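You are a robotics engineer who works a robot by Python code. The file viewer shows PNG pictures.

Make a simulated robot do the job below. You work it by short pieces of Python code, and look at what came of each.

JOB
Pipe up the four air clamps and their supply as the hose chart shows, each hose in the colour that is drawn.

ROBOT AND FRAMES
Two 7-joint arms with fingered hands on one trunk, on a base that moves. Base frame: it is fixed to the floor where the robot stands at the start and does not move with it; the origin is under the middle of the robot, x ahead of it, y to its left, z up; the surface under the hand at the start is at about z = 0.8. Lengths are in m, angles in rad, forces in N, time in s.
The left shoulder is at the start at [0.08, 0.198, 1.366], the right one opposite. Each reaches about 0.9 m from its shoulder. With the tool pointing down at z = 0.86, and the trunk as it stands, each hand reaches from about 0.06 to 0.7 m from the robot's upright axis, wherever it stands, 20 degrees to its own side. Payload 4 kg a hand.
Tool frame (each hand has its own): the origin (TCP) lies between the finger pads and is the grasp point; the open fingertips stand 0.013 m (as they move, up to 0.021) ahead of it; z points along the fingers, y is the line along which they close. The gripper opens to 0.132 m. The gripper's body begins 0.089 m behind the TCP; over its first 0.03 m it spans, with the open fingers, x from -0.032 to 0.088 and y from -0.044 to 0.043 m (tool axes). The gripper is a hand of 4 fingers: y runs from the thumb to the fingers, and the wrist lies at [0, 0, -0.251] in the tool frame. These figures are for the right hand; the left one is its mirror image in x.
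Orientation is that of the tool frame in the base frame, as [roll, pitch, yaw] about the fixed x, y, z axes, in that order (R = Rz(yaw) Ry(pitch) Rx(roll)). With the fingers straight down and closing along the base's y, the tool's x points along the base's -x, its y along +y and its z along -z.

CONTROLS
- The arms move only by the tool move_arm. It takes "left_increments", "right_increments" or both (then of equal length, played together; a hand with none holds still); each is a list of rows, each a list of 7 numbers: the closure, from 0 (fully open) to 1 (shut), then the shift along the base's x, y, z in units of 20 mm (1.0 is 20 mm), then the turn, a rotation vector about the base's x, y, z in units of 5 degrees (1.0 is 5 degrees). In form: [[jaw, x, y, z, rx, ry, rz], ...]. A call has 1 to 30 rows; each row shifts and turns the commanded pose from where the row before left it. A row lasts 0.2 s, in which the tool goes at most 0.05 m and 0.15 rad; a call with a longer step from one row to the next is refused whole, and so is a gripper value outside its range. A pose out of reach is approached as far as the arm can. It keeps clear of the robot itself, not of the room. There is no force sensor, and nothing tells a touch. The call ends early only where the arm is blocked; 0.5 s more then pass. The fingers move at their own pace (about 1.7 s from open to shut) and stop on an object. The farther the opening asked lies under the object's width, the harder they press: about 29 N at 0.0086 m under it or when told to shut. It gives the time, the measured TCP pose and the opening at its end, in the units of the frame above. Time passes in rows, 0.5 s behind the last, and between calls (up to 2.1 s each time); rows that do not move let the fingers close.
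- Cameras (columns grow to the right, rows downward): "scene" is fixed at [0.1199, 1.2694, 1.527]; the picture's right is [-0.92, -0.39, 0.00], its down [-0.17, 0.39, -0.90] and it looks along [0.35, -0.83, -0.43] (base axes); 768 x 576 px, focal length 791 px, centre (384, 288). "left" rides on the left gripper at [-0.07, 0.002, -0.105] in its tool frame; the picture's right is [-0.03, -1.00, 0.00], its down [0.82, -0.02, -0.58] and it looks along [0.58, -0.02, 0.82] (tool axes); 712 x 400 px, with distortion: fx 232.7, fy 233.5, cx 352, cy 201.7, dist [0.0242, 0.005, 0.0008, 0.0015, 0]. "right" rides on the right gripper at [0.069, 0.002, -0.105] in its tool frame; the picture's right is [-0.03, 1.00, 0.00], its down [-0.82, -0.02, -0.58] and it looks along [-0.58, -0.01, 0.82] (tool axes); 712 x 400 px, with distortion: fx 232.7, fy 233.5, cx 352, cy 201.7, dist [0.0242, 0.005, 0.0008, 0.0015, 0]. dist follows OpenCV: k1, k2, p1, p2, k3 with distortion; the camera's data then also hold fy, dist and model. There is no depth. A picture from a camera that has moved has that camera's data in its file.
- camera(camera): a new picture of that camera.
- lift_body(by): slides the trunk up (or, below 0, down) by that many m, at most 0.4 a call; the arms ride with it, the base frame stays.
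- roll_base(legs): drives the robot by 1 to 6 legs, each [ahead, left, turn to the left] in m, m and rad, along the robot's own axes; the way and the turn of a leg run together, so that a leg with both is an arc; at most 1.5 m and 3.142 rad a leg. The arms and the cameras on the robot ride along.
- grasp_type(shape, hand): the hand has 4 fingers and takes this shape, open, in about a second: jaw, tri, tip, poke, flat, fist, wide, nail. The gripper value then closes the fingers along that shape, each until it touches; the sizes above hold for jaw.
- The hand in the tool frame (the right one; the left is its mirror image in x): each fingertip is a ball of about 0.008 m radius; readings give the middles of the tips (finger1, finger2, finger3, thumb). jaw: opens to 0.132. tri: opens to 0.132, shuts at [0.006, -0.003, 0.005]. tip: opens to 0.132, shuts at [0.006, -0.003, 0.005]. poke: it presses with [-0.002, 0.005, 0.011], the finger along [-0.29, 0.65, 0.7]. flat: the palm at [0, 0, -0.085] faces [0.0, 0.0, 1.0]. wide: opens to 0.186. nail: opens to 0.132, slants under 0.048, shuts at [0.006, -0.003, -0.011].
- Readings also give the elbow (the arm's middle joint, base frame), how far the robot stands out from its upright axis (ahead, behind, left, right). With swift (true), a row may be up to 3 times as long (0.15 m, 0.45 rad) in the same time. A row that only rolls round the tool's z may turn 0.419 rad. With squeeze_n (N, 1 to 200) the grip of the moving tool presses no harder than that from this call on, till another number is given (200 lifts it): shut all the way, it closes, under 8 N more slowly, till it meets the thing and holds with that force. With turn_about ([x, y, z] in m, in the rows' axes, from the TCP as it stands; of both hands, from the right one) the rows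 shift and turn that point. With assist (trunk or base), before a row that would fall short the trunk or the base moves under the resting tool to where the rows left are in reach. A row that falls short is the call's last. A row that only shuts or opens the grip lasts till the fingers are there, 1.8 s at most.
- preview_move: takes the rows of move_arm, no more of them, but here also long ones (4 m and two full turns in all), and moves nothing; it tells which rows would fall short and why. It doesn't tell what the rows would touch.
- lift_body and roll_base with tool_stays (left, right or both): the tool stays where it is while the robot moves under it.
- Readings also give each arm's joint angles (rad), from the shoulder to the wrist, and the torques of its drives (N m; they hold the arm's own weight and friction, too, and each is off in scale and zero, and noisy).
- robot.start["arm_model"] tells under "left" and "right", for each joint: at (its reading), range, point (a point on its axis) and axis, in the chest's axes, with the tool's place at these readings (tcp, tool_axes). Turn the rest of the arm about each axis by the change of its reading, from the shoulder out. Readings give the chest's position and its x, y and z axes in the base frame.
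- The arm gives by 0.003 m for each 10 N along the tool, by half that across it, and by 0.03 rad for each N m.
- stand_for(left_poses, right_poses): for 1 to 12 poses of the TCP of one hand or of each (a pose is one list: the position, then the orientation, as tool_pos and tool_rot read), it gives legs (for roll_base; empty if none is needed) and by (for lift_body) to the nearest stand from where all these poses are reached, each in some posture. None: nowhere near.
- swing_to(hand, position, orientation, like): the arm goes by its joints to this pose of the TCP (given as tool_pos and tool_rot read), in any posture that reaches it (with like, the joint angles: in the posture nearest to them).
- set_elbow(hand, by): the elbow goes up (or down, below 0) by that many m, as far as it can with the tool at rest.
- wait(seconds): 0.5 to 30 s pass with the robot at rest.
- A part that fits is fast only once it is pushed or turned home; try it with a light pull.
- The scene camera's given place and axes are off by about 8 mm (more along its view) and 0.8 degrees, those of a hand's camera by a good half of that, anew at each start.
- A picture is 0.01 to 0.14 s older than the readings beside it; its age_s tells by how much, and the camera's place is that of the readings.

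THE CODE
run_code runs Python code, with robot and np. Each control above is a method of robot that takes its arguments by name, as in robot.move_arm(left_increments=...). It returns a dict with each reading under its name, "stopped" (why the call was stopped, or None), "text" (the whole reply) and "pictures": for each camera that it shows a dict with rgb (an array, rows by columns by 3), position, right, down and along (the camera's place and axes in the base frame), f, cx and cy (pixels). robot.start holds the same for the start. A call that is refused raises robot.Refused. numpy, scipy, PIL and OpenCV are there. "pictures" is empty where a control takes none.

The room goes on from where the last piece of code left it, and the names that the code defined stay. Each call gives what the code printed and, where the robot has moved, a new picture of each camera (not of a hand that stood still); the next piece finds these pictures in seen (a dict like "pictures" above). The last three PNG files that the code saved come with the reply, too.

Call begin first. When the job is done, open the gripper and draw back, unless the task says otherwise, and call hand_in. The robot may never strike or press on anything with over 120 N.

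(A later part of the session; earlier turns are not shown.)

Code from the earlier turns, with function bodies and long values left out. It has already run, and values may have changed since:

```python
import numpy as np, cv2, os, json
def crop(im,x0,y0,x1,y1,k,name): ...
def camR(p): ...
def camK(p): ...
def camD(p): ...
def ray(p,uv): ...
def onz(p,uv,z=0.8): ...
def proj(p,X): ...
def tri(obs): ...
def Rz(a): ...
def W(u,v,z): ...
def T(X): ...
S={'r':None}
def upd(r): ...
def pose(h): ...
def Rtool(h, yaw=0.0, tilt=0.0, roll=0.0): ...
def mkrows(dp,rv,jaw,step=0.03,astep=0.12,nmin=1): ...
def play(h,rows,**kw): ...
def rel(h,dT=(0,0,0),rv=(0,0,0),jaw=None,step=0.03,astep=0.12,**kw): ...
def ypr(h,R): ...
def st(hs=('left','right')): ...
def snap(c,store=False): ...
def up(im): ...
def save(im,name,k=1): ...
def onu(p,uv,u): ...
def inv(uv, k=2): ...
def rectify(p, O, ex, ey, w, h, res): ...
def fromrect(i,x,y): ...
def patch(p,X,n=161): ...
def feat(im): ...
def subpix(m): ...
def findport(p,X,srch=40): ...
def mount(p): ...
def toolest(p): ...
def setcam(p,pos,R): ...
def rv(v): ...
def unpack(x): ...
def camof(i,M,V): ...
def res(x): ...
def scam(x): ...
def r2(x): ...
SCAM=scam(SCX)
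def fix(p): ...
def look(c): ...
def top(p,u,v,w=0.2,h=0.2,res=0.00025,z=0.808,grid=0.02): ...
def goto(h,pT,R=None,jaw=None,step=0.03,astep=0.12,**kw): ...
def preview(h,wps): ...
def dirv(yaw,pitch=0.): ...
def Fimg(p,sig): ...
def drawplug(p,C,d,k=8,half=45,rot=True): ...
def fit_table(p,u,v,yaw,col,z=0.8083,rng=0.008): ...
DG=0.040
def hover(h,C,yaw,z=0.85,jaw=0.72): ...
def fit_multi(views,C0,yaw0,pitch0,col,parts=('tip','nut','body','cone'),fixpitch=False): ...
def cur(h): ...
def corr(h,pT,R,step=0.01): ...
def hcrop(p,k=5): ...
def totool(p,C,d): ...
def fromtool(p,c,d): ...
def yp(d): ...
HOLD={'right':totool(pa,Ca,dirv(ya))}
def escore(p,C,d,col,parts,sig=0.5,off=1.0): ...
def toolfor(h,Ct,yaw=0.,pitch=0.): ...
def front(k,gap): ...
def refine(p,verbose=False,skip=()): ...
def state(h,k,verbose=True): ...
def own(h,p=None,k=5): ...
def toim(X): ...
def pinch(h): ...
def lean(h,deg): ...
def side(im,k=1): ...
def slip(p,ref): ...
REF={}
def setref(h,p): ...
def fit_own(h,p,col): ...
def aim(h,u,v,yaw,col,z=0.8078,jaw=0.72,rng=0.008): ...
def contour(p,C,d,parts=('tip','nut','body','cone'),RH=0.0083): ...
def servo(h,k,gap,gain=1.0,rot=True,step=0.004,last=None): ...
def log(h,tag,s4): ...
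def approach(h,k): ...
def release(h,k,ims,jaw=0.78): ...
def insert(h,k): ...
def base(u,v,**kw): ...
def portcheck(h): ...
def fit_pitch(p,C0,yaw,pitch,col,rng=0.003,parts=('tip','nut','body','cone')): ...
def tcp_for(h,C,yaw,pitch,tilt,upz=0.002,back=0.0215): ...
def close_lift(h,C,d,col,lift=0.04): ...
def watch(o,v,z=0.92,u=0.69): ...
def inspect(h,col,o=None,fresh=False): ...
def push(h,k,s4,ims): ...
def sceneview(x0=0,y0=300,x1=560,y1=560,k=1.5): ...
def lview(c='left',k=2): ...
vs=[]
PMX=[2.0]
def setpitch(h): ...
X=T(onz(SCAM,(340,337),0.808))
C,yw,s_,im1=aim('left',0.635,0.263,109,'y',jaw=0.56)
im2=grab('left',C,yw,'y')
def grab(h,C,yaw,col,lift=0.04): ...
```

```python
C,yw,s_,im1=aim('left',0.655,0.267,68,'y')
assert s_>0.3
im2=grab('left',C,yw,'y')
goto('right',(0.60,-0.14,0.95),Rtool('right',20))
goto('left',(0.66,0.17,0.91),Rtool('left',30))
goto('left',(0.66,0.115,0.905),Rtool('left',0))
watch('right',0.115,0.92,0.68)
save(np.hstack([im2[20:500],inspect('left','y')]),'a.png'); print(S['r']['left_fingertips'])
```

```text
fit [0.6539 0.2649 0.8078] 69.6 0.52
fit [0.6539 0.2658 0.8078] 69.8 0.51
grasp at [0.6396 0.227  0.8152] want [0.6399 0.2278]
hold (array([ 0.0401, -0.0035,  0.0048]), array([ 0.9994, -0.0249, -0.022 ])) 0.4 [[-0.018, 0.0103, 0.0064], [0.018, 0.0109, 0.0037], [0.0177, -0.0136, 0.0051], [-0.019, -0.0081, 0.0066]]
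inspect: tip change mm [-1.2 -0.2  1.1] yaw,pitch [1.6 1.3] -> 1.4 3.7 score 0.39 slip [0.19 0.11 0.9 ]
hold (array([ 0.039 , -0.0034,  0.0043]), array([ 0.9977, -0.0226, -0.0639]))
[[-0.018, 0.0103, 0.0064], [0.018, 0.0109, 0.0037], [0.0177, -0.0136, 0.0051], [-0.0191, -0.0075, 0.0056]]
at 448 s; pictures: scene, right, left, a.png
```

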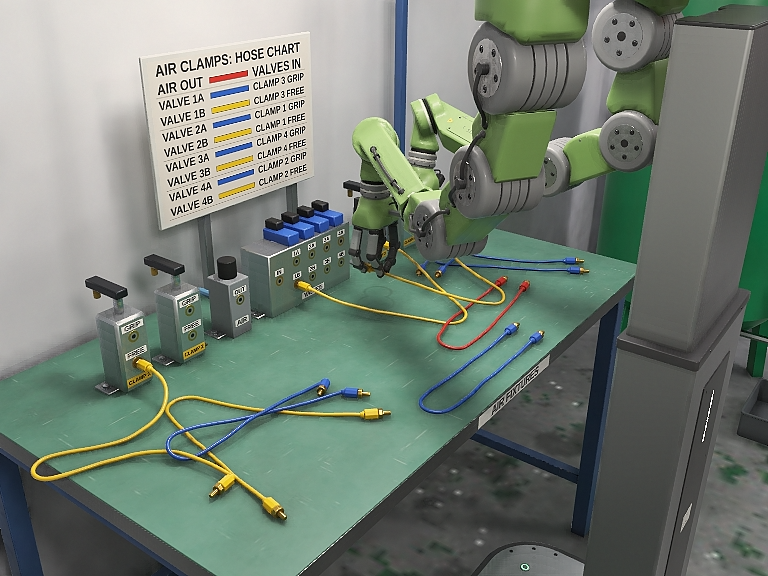

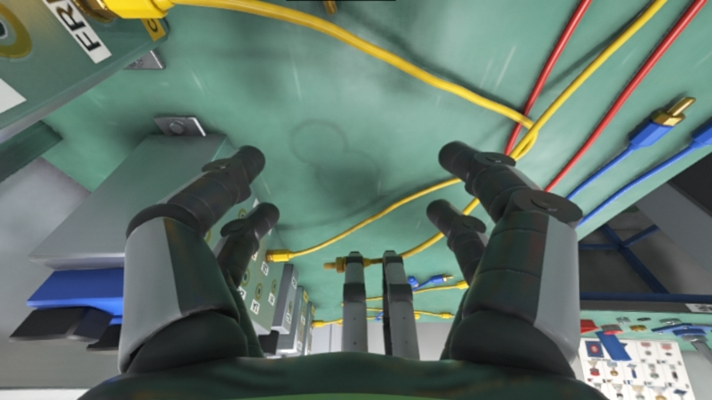

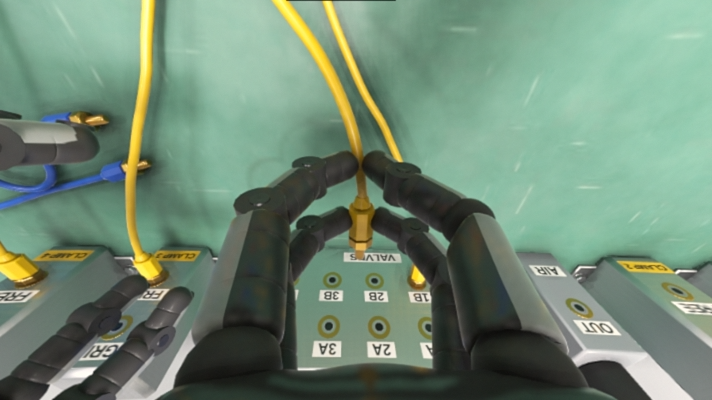

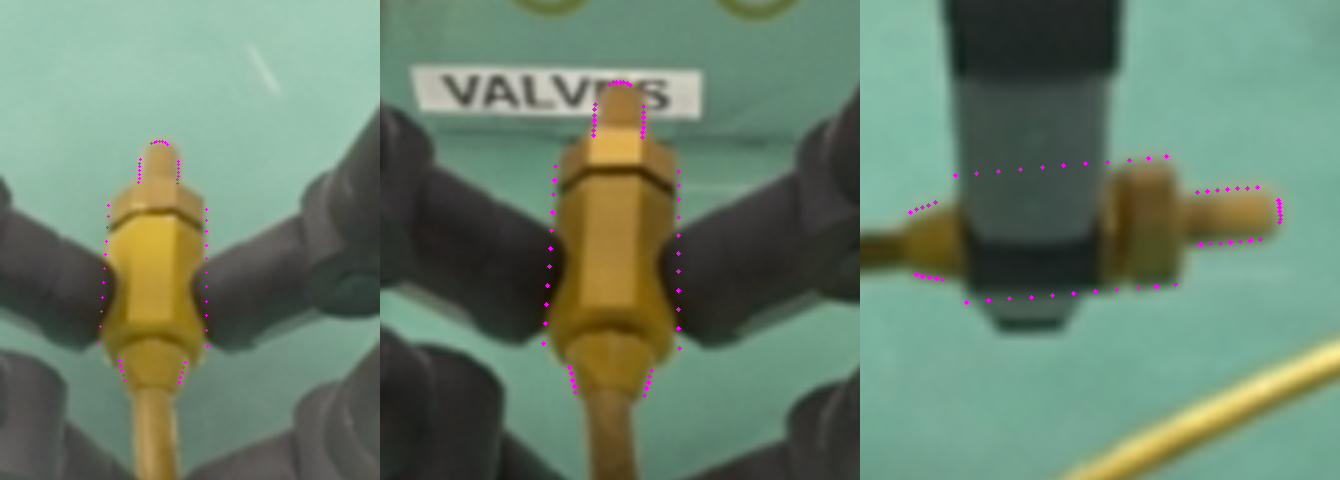

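```python
rel('right',(-0.02,-0.04,0.02))
PMX[0]=3.0
print(insert('left','3B'))
```

```text
20     tip [-19.4   1.3  -0.9] yp [-0.  3.] slip [ 0.1  -0.39  0.74] tq 16.6 -0.3
0.012  tip [-11.    0.6   0.1] yp [0.  2.9] slip [-0.02 -0.4   0.76] tq 16.16 -0.15
0.006  tip [-6.7  0.3 -0.7] yp [0.  2.9] slip [-0.05 -0.48  0.73] tq 16.33 -0.18
0.0025 tip [-2.7 -0.5  0.9] yp [-0.  3.] slip [-0.08 -0.4   0.66] tq 16.68 -0.11
c1.3   tip [2.1 0.2 0.5] yp [0. 3.] slip [-0.06 -0.23  0.55] tq 17.67 -0.4
c5.3   tip [4.5 0.5 0.1] yp [0.1 2.9] slip [-0.02 -0.32  0.53] tq 18.92 -1.2
c9.3   tip [ 7.4  0.  -0.7] yp [0.2 2.7] slip [ 0.06 -0.83  0.51] tq 19.83 -2.64
c12.3  tip [ 7.8 -0.7 -0.4] yp [0.4 2.5] slip [ 0.03 -0.98  0.51] tq 22.5 -4.3
c15.3  tip [ 8.5 -0.8 -0.5] yp [0.4 2.3] slip [ 0.07 -1.22  0.51] tq 23.3 -5.48
c17.3  tip [ 8.8 -0.7 -0.8] yp [0.4 2.3] slip [-0.01 -1.43  0.47] tq 24.58 -6.45
c19.3  tip [ 9.6  0.1 -1.9] yp [0.3 2.1] slip [ 0.06 -1.75  0.42] tq 24.72 -7.78
c21.3  tip [10.5 -0.2 -1.2] yp [0.4 2. ] slip [ 0.02 -1.76  0.44] tq 27.0 -8.44
c23.3  tip [14.6  0.3  0.1] yp [0.2 2.1] slip [ 0.3 -1.2  0.4] tq 25.17 -7.05
c25.3  tip [14.5  0.4  0.4] yp [0.1 2.1] slip [ 0.21 -1.24  0.4 ] tq 25.19 -6.5
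pull   tip [12.   0.9  2.3] yp [-0.2  3.2] slip [0.18 1.26 0.47] tq 14.12 3.73
depth 13.5 OK
True
at 475 s; pictures: scene, right, left, a.png
```

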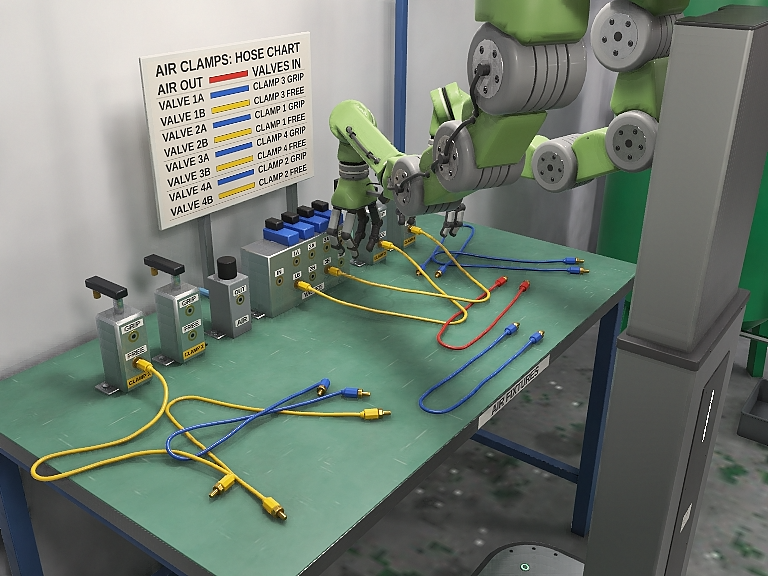

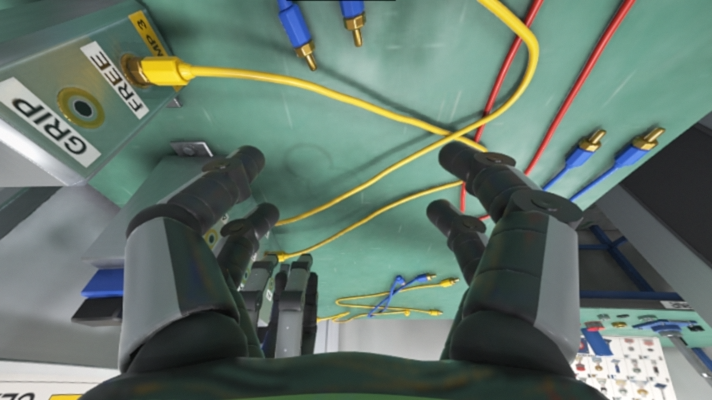

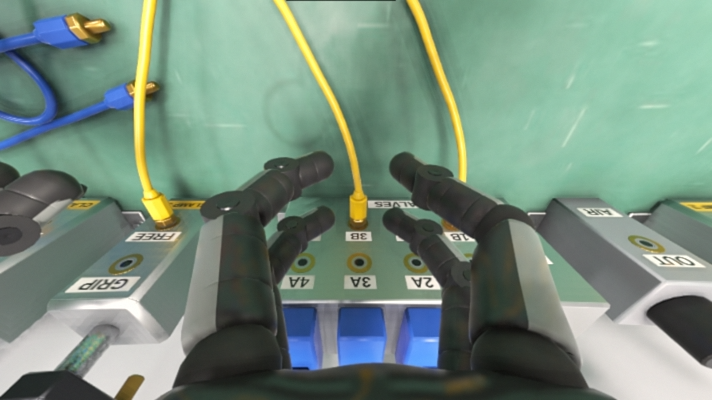

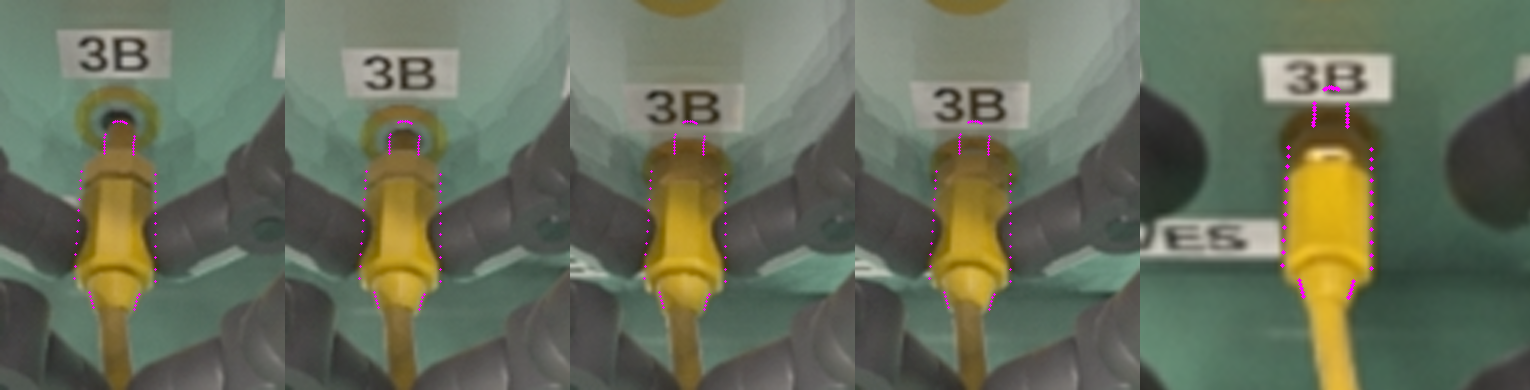

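```python
import inspect as _i
def push(h,k,s4,ims):
    cmd=s4[3][0]; ims.append(own(h,s4[0],3)); cor=np.zeros(2); L=[]
    def lg(tag,s4):
        sl=slip(s4[0],REF[h]); L.append('%s:%.1f(%.1f,%.1f)s%.1f t%.0f'%(tag,*(s4[3]*1000),sl[1],S['r'][h+'_joint torques'][1])); return sl
    for i,dx in enumerate([0.004,0.004,0.004,0.003,0.003,0.002,0.002,0.002,0.002,0.002,0.002]):
        e=s4[3]; c=-0.5*np.clip(e[1:],-0.002,0.002)*(abs(e[1:])>0.0004); c=np.clip(cor+c,-0.003,0.003)-cor; cor+=c
        rel(h,(dx,c[0],c[1]),step=0.002); cmd+=dx; prev=s4[3][0]; s4=state(h,k,False); sl=lg('c%.0f'%(cmd*1000),s4)
        depth=s4[3][0]+sl[1]/1.2/1000
        if i==1:
            ims.append(own(h,s4[0],3))
            if depth<0.0015: print(L,'BLOCKED at the face'); rel(h,(-0.01,0,0),step=0.003); return False
        if max(abs(sl[:2]))>4.8: print(L,'SLIPPING',sl); ims.append(own(h,s4[0],3)); rel(h,(-(cmd-s4[3][0])+0.001,0,0),step=0.003); return False
        if depth>0.0112 and cmd>0.0195 and s4[3][0]-prev<0.0012: break
    ims.append(own(h,s4[0],3)); d0=s4[3][0]; back=cmd-d0+0.005
    rel(h,(-back,-cor[0],-cor[1]),step=0.002); s5=state(h,k,False); sl=lg('pull',s5); ims.append(own(h,s5[0],3))
    rel(h,(0.004,0,0),step=0.002)
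    ok=depth>0.0112 and s5[3][0]>d0-0.0034
    print(' | '.join(L)); print('depth',round(depth*1000,1),'OK' if ok else 'NOT SURE'); return ok
goto('right',(0.56,-0.1,0.96),Rtool('right',0))
goto('left',(0.60,0.2,0.94),Rtool('left',0))
save(top(look('scene'),0.57,0.55,0.7,0.55,0.0007,z=0.806,grid=0.05),'a.png')
```

```text
at 481 s; pictures: scene, right, left, a.png
```

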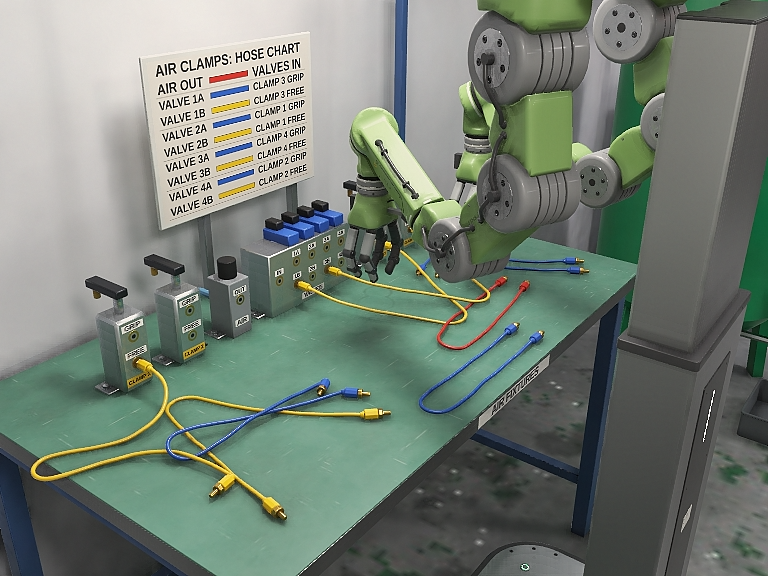

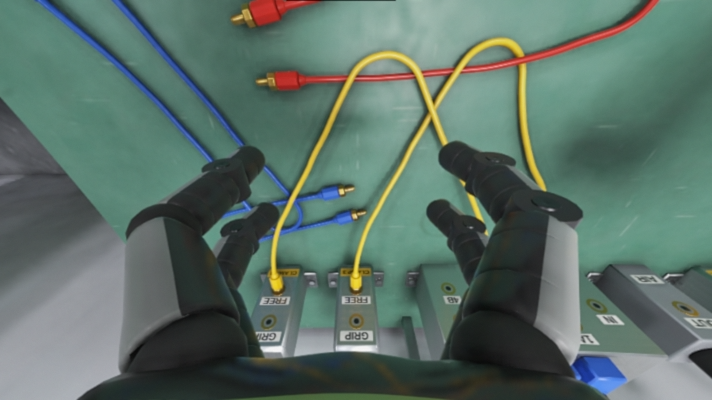

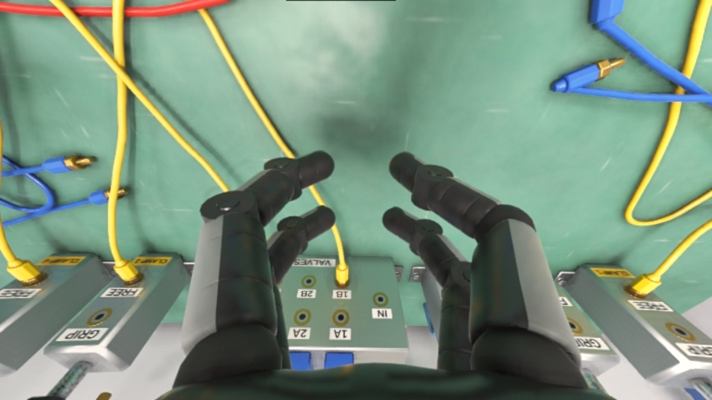

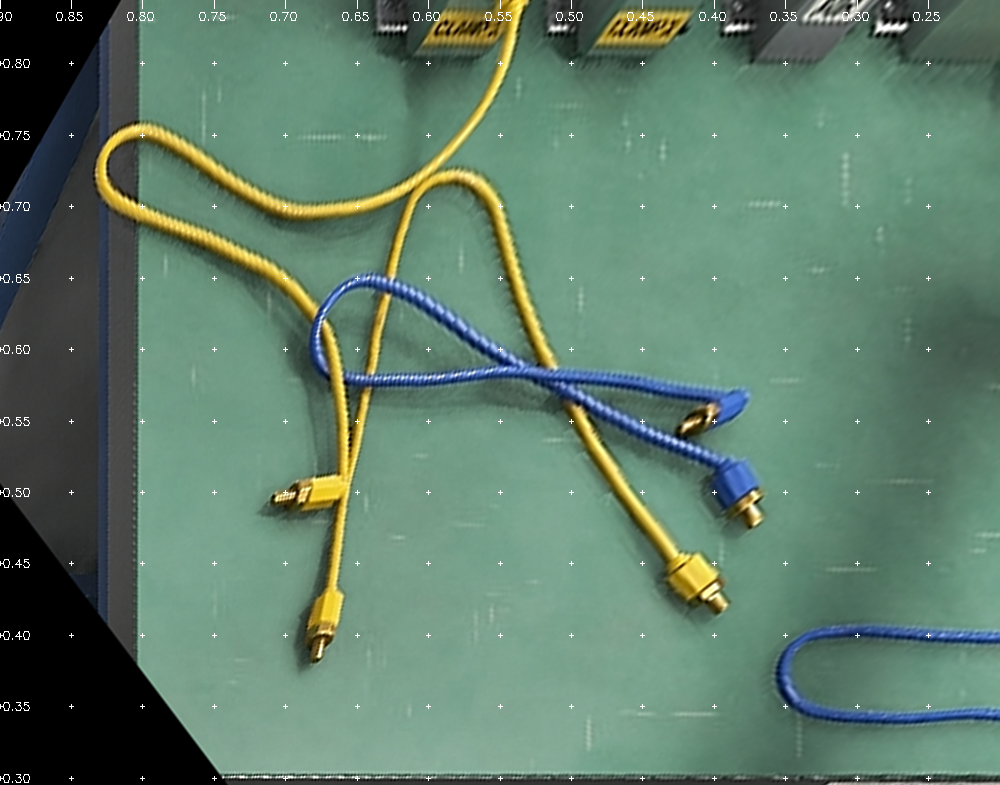

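```python
base(0.05,0.25)
goto('left',(0.53,0.40,0.89),Rtool('left',-90),jaw=0.3); upd(robot.wait(seconds=0.5)); pa=look('left')
goto('left',(0.54,0.39,0.885),Rtool('left',-158)); upd(robot.wait(seconds=0.5)); pb=look('left')
save(np.hstack([top(pa,0.53,0.40,0.16,0.16,0.0003,grid=0.02),top(pb,0.53,0.40,0.16,0.16,0.0003,grid=0.02)]),'a.png'); st()
```

```text
base [0.0475 0.254 ] 0.8
left T [0.5406 0.3907 0.8836] yaw,tilt,roll [-157.9    0.4    0. ] w 0.0885 q [-0.155, -0.162, 0.895, 1.012, 2.384, 2.176, -1.801]
right T [0.4453 0.0027 0.9612] yaw,tilt,roll [ 0.3 -0.6 -0. ] w 0.0899 q [0.182, -0.59, 1.136, 1.45, 2.014, 2.674, 0.271]
base [0.047  0.2544] 0.8 chest z 1.3847 t 489.7
at 490 s; pictures: scene, right, left, a.png
```

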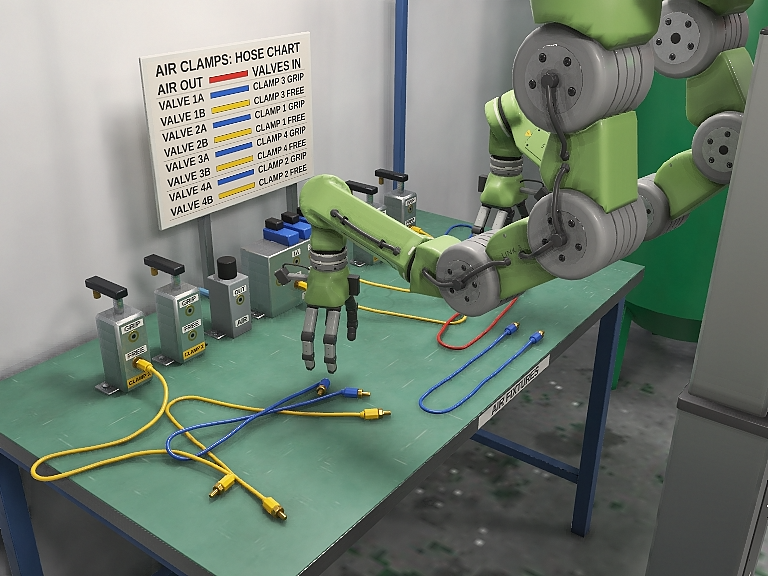

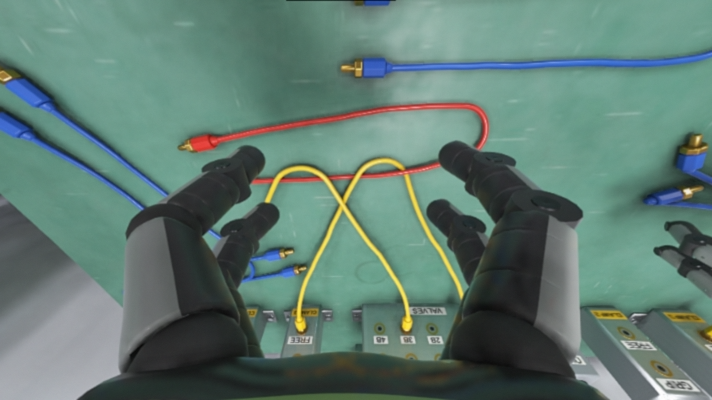

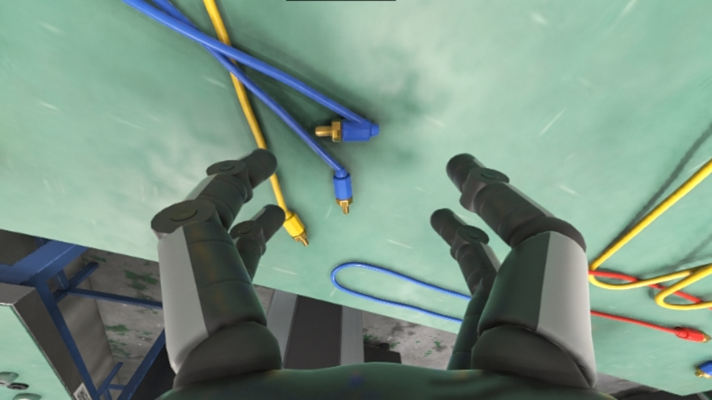

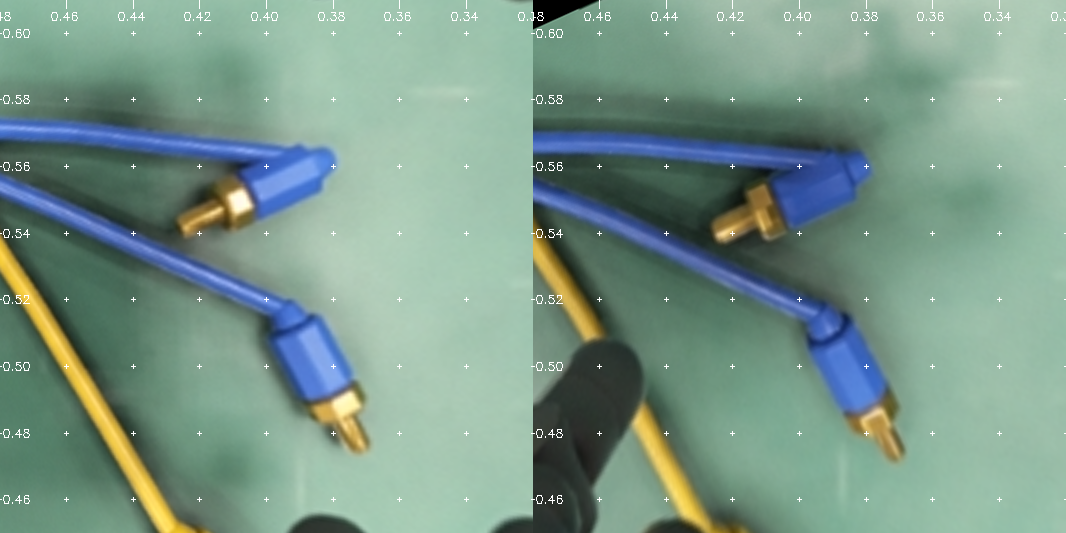

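```python
def rough(h,C,yaw,col,tilt=-25,pitch=0.,jaw=0.74,lift=0.04,back=0.020):
    G,R=tcp_for(h,C,yaw,pitch,tilt,0.0015,back)
    assert goto(h,G+[0,0,0.04],R,jaw=jaw); upd(robot.wait(seconds=0.5))
    p=look(h); C,yaw,s_=fit_pitch(p,C,yaw,pitch,col,0.0045); print('fit',C,round(yaw,1),round(s_,2)); i1=drawplug(p,C,dirv(yaw,pitch),4,60)
    if s_<0.22: save(i1,'b.png'); raise RuntimeError('poor fit')
    G,R=tcp_for(h,C,yaw,pitch,tilt,0.001,back)
    corr(h,G+[0,0,0.01],R); q,Rc,p=corr(h,G,R,0.004)
    if q[2]>G[2]+0.0012: rel(h,(0,0,-0.002)); q,Rc,p=cur(h)
    print('at',q,'want',G)
    if q[2]>G[2]+0.003 or np.hypot(*(q-G)[:2])>0.004: save(own(h,p,4),'b.png'); raise RuntimeError('not down')
    HOLD[h]=totool(p,C,dirv(yaw,pitch))
    rel(h,jaw=0.86); rel(h,jaw=1.0); upd(robot.wait(seconds=0.5)); rel(h,(0,0,lift),step=0.008); p=look(h); setref(h,p); print(S['r'][h+'_fingertips'])
    return np.hstack([i1,own(h,p,4)[20:500]])
C,yw,s_=fit_table(pb,0.483,0.376,-153,'b',rng=0.004); print(C,yw,s_)
save(rough('left',C,yw,'b'),'a.png'); st('left')
```

```text
[0.4842 0.3769 0.8083] -151.42744962495317 0.4434419669788516
fit [0.4857 0.3763 0.8083] -151.1 0.51
at [0.5165 0.3933 0.823 ] want [0.5157 0.3928 0.8214]
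[[-0.0173, 0.006, 0.0045], [0.0175, 0.014, 0.0041], [0.0178, -0.012, 0.0033], [-0.0177, -0.0027, 0.0047]]
left T [0.5149 0.3949 0.8595] yaw,tilt,roll [-150.8  -25.     0.3] w 0.0025 q [-0.361, -0.461, 0.731, 1.471, 2.281, 1.74, -1.257]
base [0.051  0.2517] 0.8 chest z 1.3744 t 498.9
at 499 s; pictures: scene, left, a.png
```

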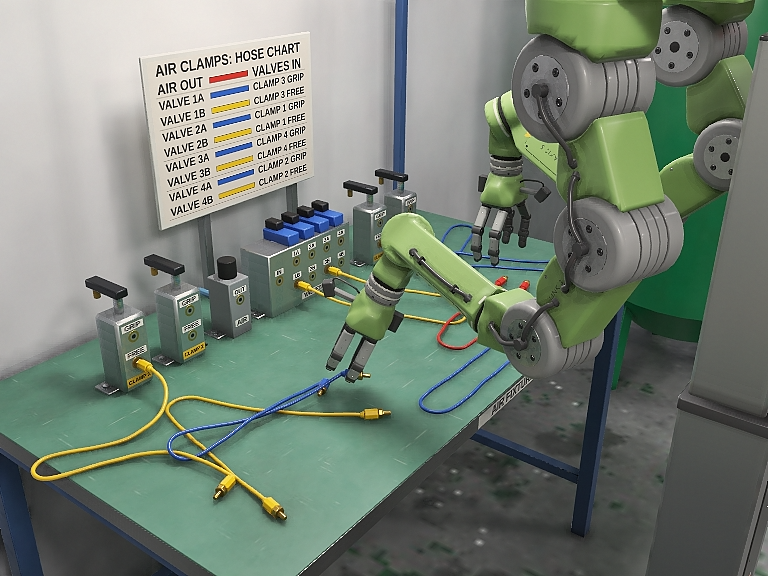

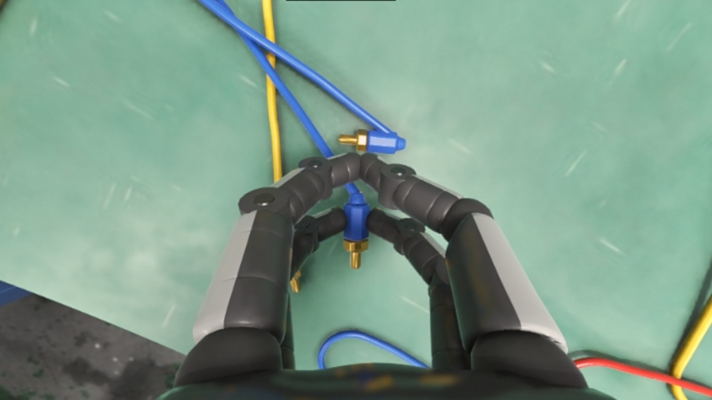

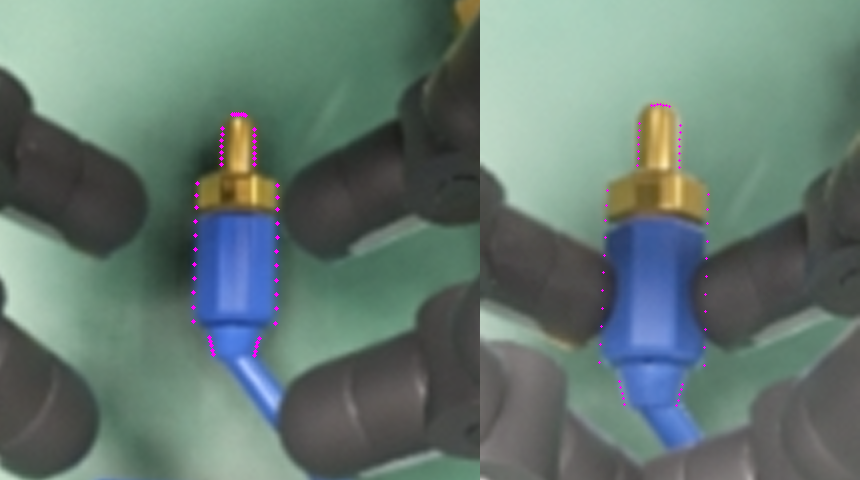

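```python
wps=[((0.53,0.44,0.93),Rtool('left',-110,-5)),((0.55,0.50,1.0),Rtool('left',-60,20)),((0.56,0.55,1.10),Rtool('left',-20,50)),((0.57,0.58,1.2),Rtool('left',0,70))]
preview('left',wps+[((0.57,0.58,1.55),Rtool('left',0,85))])
for pT,R in wps:
    assert goto('left',pT,R,step=0.015,astep=0.1)
goto('right',(0.52,0.15,0.94),Rtool('right',45,10),jaw=0.0); goto('right',(0.55,0.30,0.92),Rtool('right',85,22))
vs=[lview('right')]
for z in (1.30,1.40):
    assert goto('left',(0.57,0.58,z),Rtool('left',0,80),step=0.012); vs.append(lview('right'))
save(np.hstack(vs),'a.png')
```

```text
13 left hand would fall short: row 8, 9, 10, 11, 12 (row 8: joint 5 at its end (1 is at the shoulder); short by 0.022 m and 0.175 rad; another posture of the arm reaches the last pose; with assist the robot looks for a place from which the rows are in reach)
left fingertips at the last pose, as now bent (base frame): [[0.7, 0.408, 1.531], [0.701, 0.399, 1.567], [0.706, 0.424, 1.567], [0.702, 0.417, 1.531]]
STOPPED: stopped in row 8 (right hand): the arm was blocked (arm near the robot's body); the commanded pose is now the measured one
SHORT left 0.0348 0.249 ['left hand out of reach, approached as far as the arm can: row 8 (row 8: joint 5 at its end (1 is at the shoulder); short by 0.01 m and 0.087 rad)', "left joints allow a turn about the tool's z of: [2.793, -3.142]", "stopped in row 8 (right hand): the arm was blocked (arm near the robot's body); the commanded pose is now the measured one"]
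Traceback (most recent call last):
  File "code64", line 5, in <module>
    assert goto('left',pT,R,step=0.015,astep=0.1)
           ~~~~^^^^^^^^^^^^^^^^^^^^^^^^^^^^^^^^^^
AssertionError
at 506 s; pictures: scene, left
```

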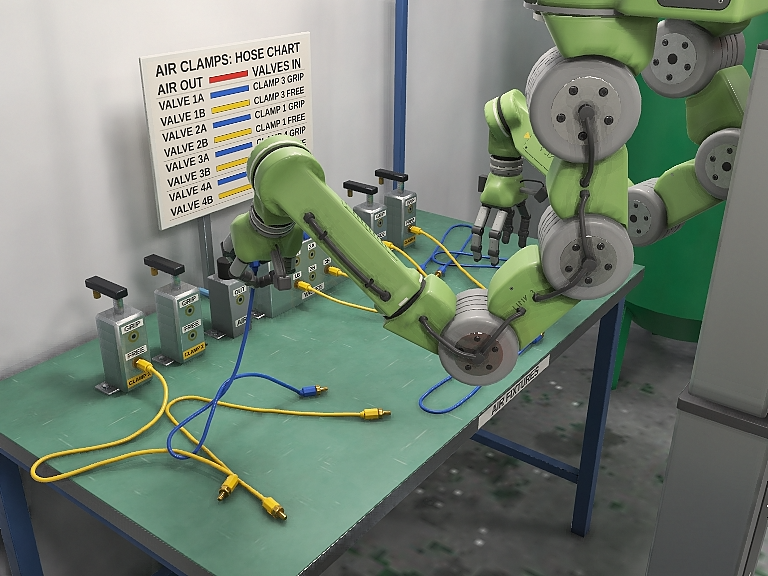

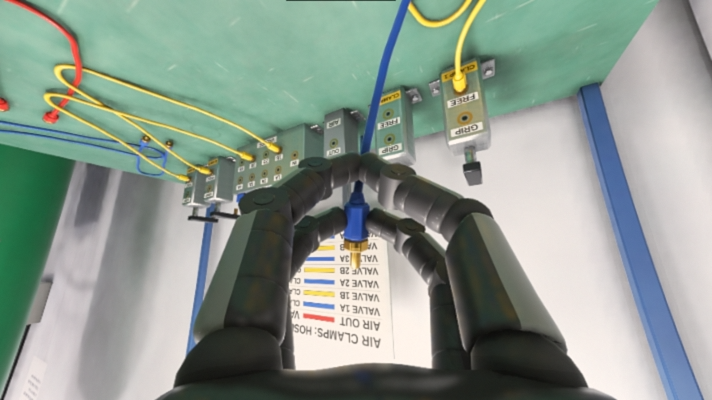

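```python
st()
goto('right',(0.55,0.05,0.95),Rtool('right',20,10),jaw=0.0)
wps=[((0.56,0.56,1.09),Rtool('left',15,42)),((0.57,0.59,1.2),Rtool('left',35,70))]
preview('left',wps+[((0.57,0.59,1.55),Rtool('left',35,88))])
```

```text
left T [0.5575 0.5329 1.0698] yaw,tilt,roll [-31.4  41.4   2. ] w 0.0025 q [0.511, -0.134, 0.644, 1.871, 2.862, 2.412, -0.072]
right T [0.4444 0.0027 0.962 ] yaw,tilt,roll [ 0.3 -0.6 -0. ] w 0.0899 q [0.182, -0.651, 1.295, 1.386, 1.93, 2.77, 0.185]
base [0.051  0.2517] 0.8 chest z 1.3586 t 505.6
8 every row is in reach
left fingertips at the last pose, as now bent (base frame): [[0.707, 0.422, 1.532], [0.711, 0.415, 1.568], [0.701, 0.438, 1.568], [0.704, 0.43, 1.532]]
at 508 s; pictures: scene, right
```

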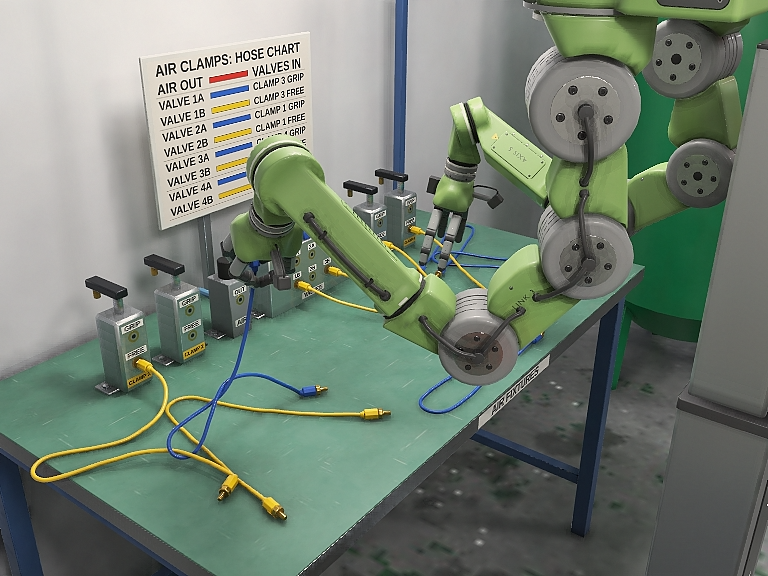

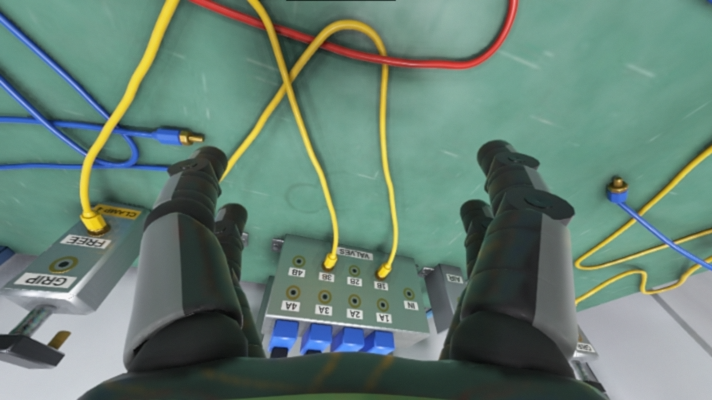

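```python
vs=[]
for pT,R in wps+[((0.57,0.59,1.30),Rtool('left',35,80)),((0.57,0.59,1.40),Rtool('left',35,85))]:
    assert goto('left',pT,R,step=0.012,astep=0.1); vs.append(sceneview(20,230,380,530,1.3))
save(np.hstack(vs[1:]),'a.png')
```

```text
at 518 s; pictures: scene, left, a.png
```

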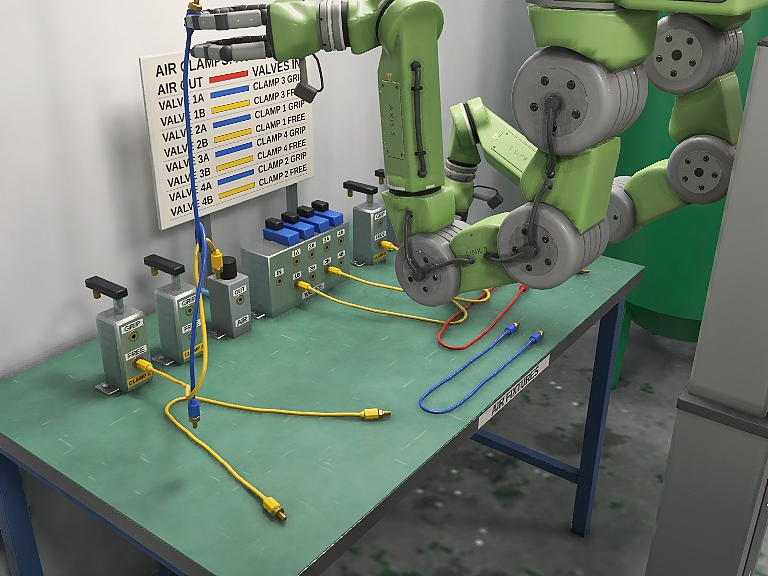

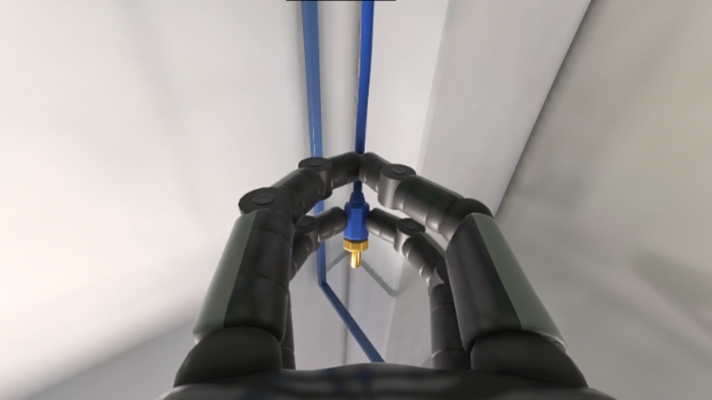

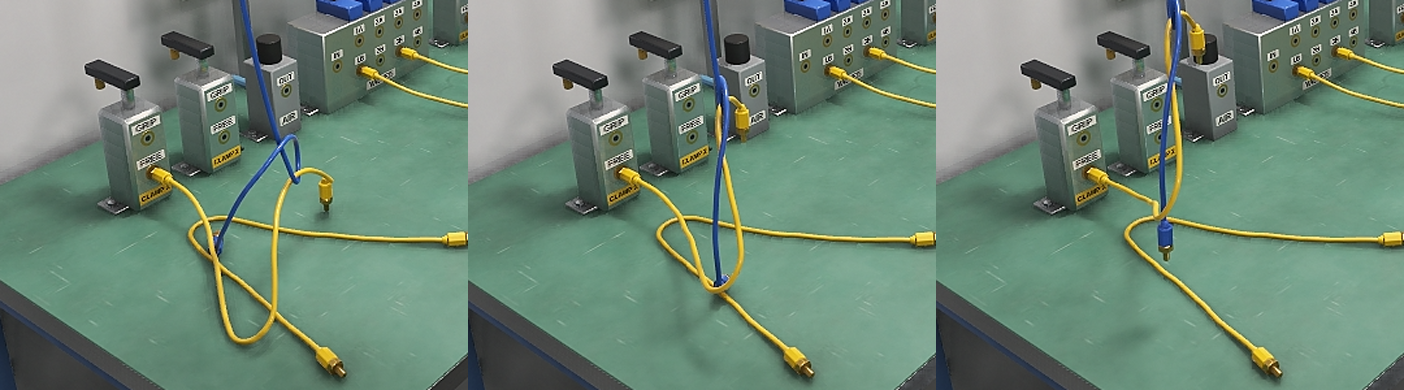

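```python
sc_=look('scene'); 
print(onu(sc_,(203,235),0.57),onu(sc_,(217,260),0.57),onu(sc_,(194,412),0.57))
wp=[((0.56,0.25,1.02),Rtool('right',55,30)),((0.56,0.43,1.07),Rtool('right',70,40))]
preview('right',wp)
for pT,R in wp: assert goto('right',pT,R)
upd(robot.wait(seconds=0.5)); pr=look('right')
save(np.hstack([side(sc_['rgb'][190:310,160:250],6),up(side(pr['rgb'][150:330,270:450],4))]),'a.png'); st()
```

```text
[0.57   0.6153 1.1449] [0.57   0.5951 1.1018] [0.57   0.6622 0.8883]
4 every row is in reach
right fingertips at the last pose, as now bent (base frame): [[0.586, 0.306, 1.054], [0.602, 0.329, 1.077], [0.724, 0.245, 1.077], [0.708, 0.222, 1.054]]
left T [0.5712 0.5895 1.3988] yaw,tilt,roll [34.9 85.3 -0.3] w 0.0025 q [-0.037, 0.031, 0.991, 2.012, 1.895, 1.902, 1.03]
right T [0.5543 0.4293 1.0713] yaw,tilt,roll [69.9 39.8 -0.1] w 0.132 q [-0.534, 0.105, 0.761, 1.396, 2.862, 2.059, 0.37]
base [0.051  0.2517] 0.8 chest z 1.346 t 525.3
at 526 s; pictures: scene, right, a.png
```

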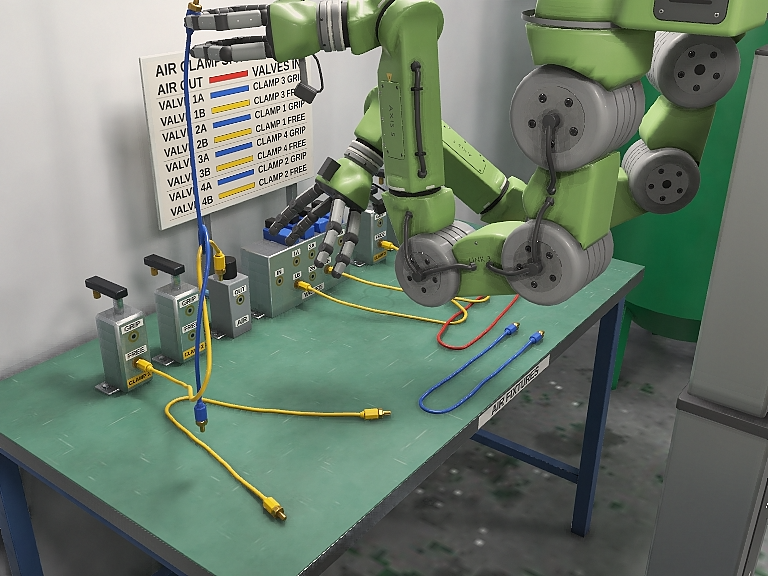

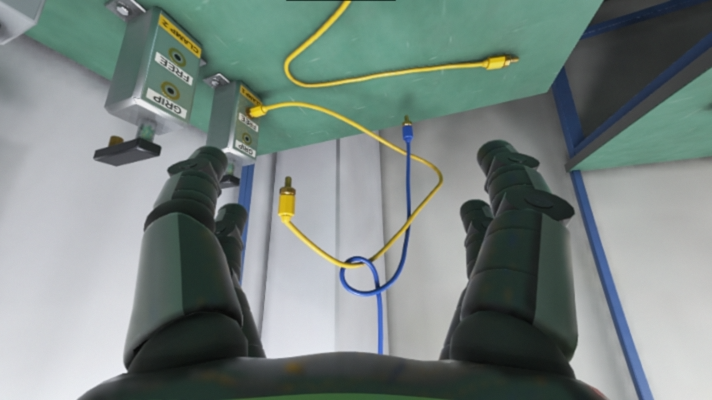

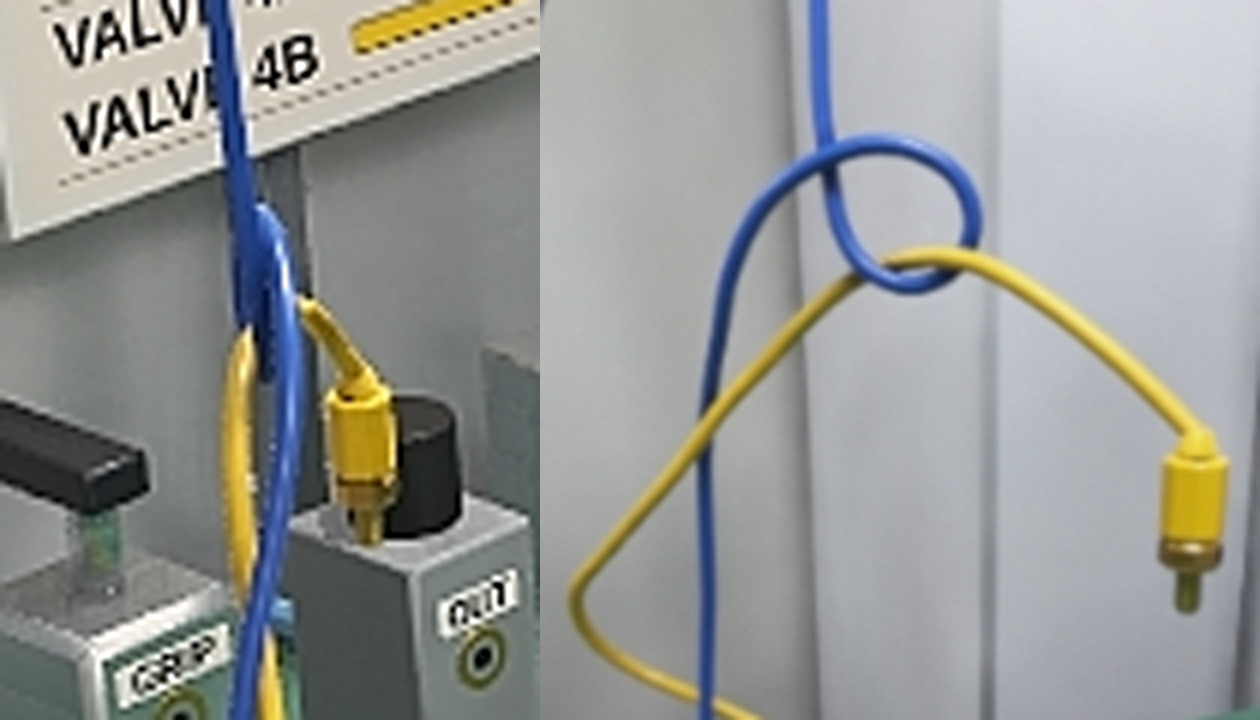

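```python
upd(robot.wait(seconds=3.0)); pr=look('right'); sc_=look('scene')
def blob(p,uv,r=14,thr=70):
    x,y=int(uv[0]),int(uv[1]); F=Fimg(p,0.5)[y-r:y+r,x-r:x+r]>thr
    F=cv2.morphologyEx(F.astype('u1'),cv2.MORPH_OPEN,np.ones((6,6),'u1')); yy,xx=np.nonzero(F); return np.array([xx.mean()+x-r,yy.mean()+y-r])
a1=blob(pr,(286,205),18); a2=blob(sc_,(219,263),12); print(a1,a2)
X,e=tri([(pr,a1),(sc_,a2)]); X=T(X); print(X,e)
Cv=X-np.array([0,0,0.020]); dv=np.array([0,0.001,-1.0])
save(np.hstack([drawplug(pr,Cv,dv,6,40),drawplug(sc_,Cv,dv,8,30)]),'a.png')
R=Rtool('right',50,38); G=T(W(*X)-R@pinch('right')); back=T(R[:,2])*0.06
preview('right',[(G-back,R),(G,R)])
```

```text
[287.5347 207.2178] [220.9091 261.9318]
[0.6581 0.5125 1.0498] [array([ 0.8702, -1.6836]), array([-0.4157, -1.2126])]
2 every row is in reach
right fingertips at the last pose, as now bent (base frame): [[0.702, 0.372, 1.026], [0.725, 0.388, 1.049], [0.811, 0.267, 1.049], [0.787, 0.251, 1.027]]
at 529 s; pictures: scene, a.png
```

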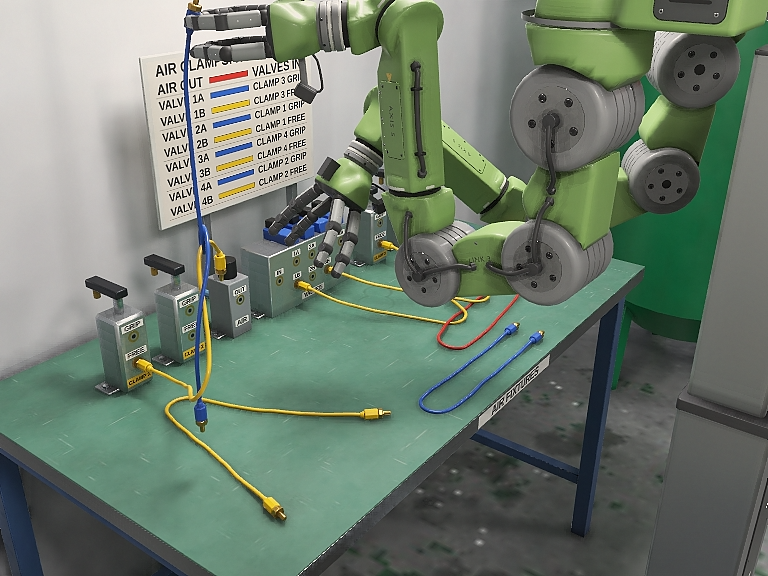

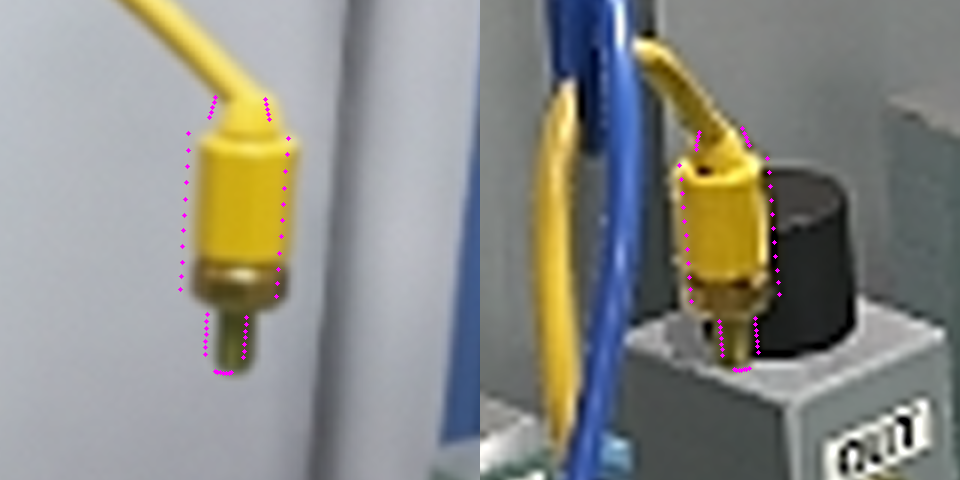

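```python
Cf,yf,pf,s_=fit_multi([pr,sc_],Cv+[0.0015,0,0],0,-88,'y',parts=('tip','nut','body')); print(Cf,yf,pf,s_)
X=Cf-0.020*dirv(yf,pf); G=T(W(*X)-R@pinch('right'))
assert goto('right',G-T(R[:,2])*0.05+[0,-0.02,-0.01],R,jaw=0.62,step=0.02); upd(robot.wait(seconds=1.0))
p2=look('right'); s2=look('scene')
Cf,yf,pf,s_=fit_multi([pr,p2,s2],Cf,yf,pf,'y',parts=('tip','nut','body')); print(Cf,yf,pf,s_)
X=Cf-0.020*dirv(yf,pf); G=T(W(*X)-R@pinch('right'))
corr('right',G-T(R[:,2])*0.012,R,0.008); q,Rc,p3=corr('right',G,R,0.004); print(q,G)
save(np.hstack([drawplug(p2,Cf,dirv(yf,pf),5,48),drawplug(p3,Cf,dirv(yf,pf),5,48),drawplug(look('scene'),Cf,dirv(yf,pf),6,40)]),'a.png')
```

```text
[0.6602 0.5125 1.0301] 67.5475808519916 -90.4319121770003 0.48883655301243445
[0.6602 0.5127 1.03  ] 91.69354334404802 -89.45460657613373 0.48390300586766033
[0.6505 0.4978 1.0428] [0.6491 0.4993 1.0429]
at 535 s; pictures: scene, right, a.png
```

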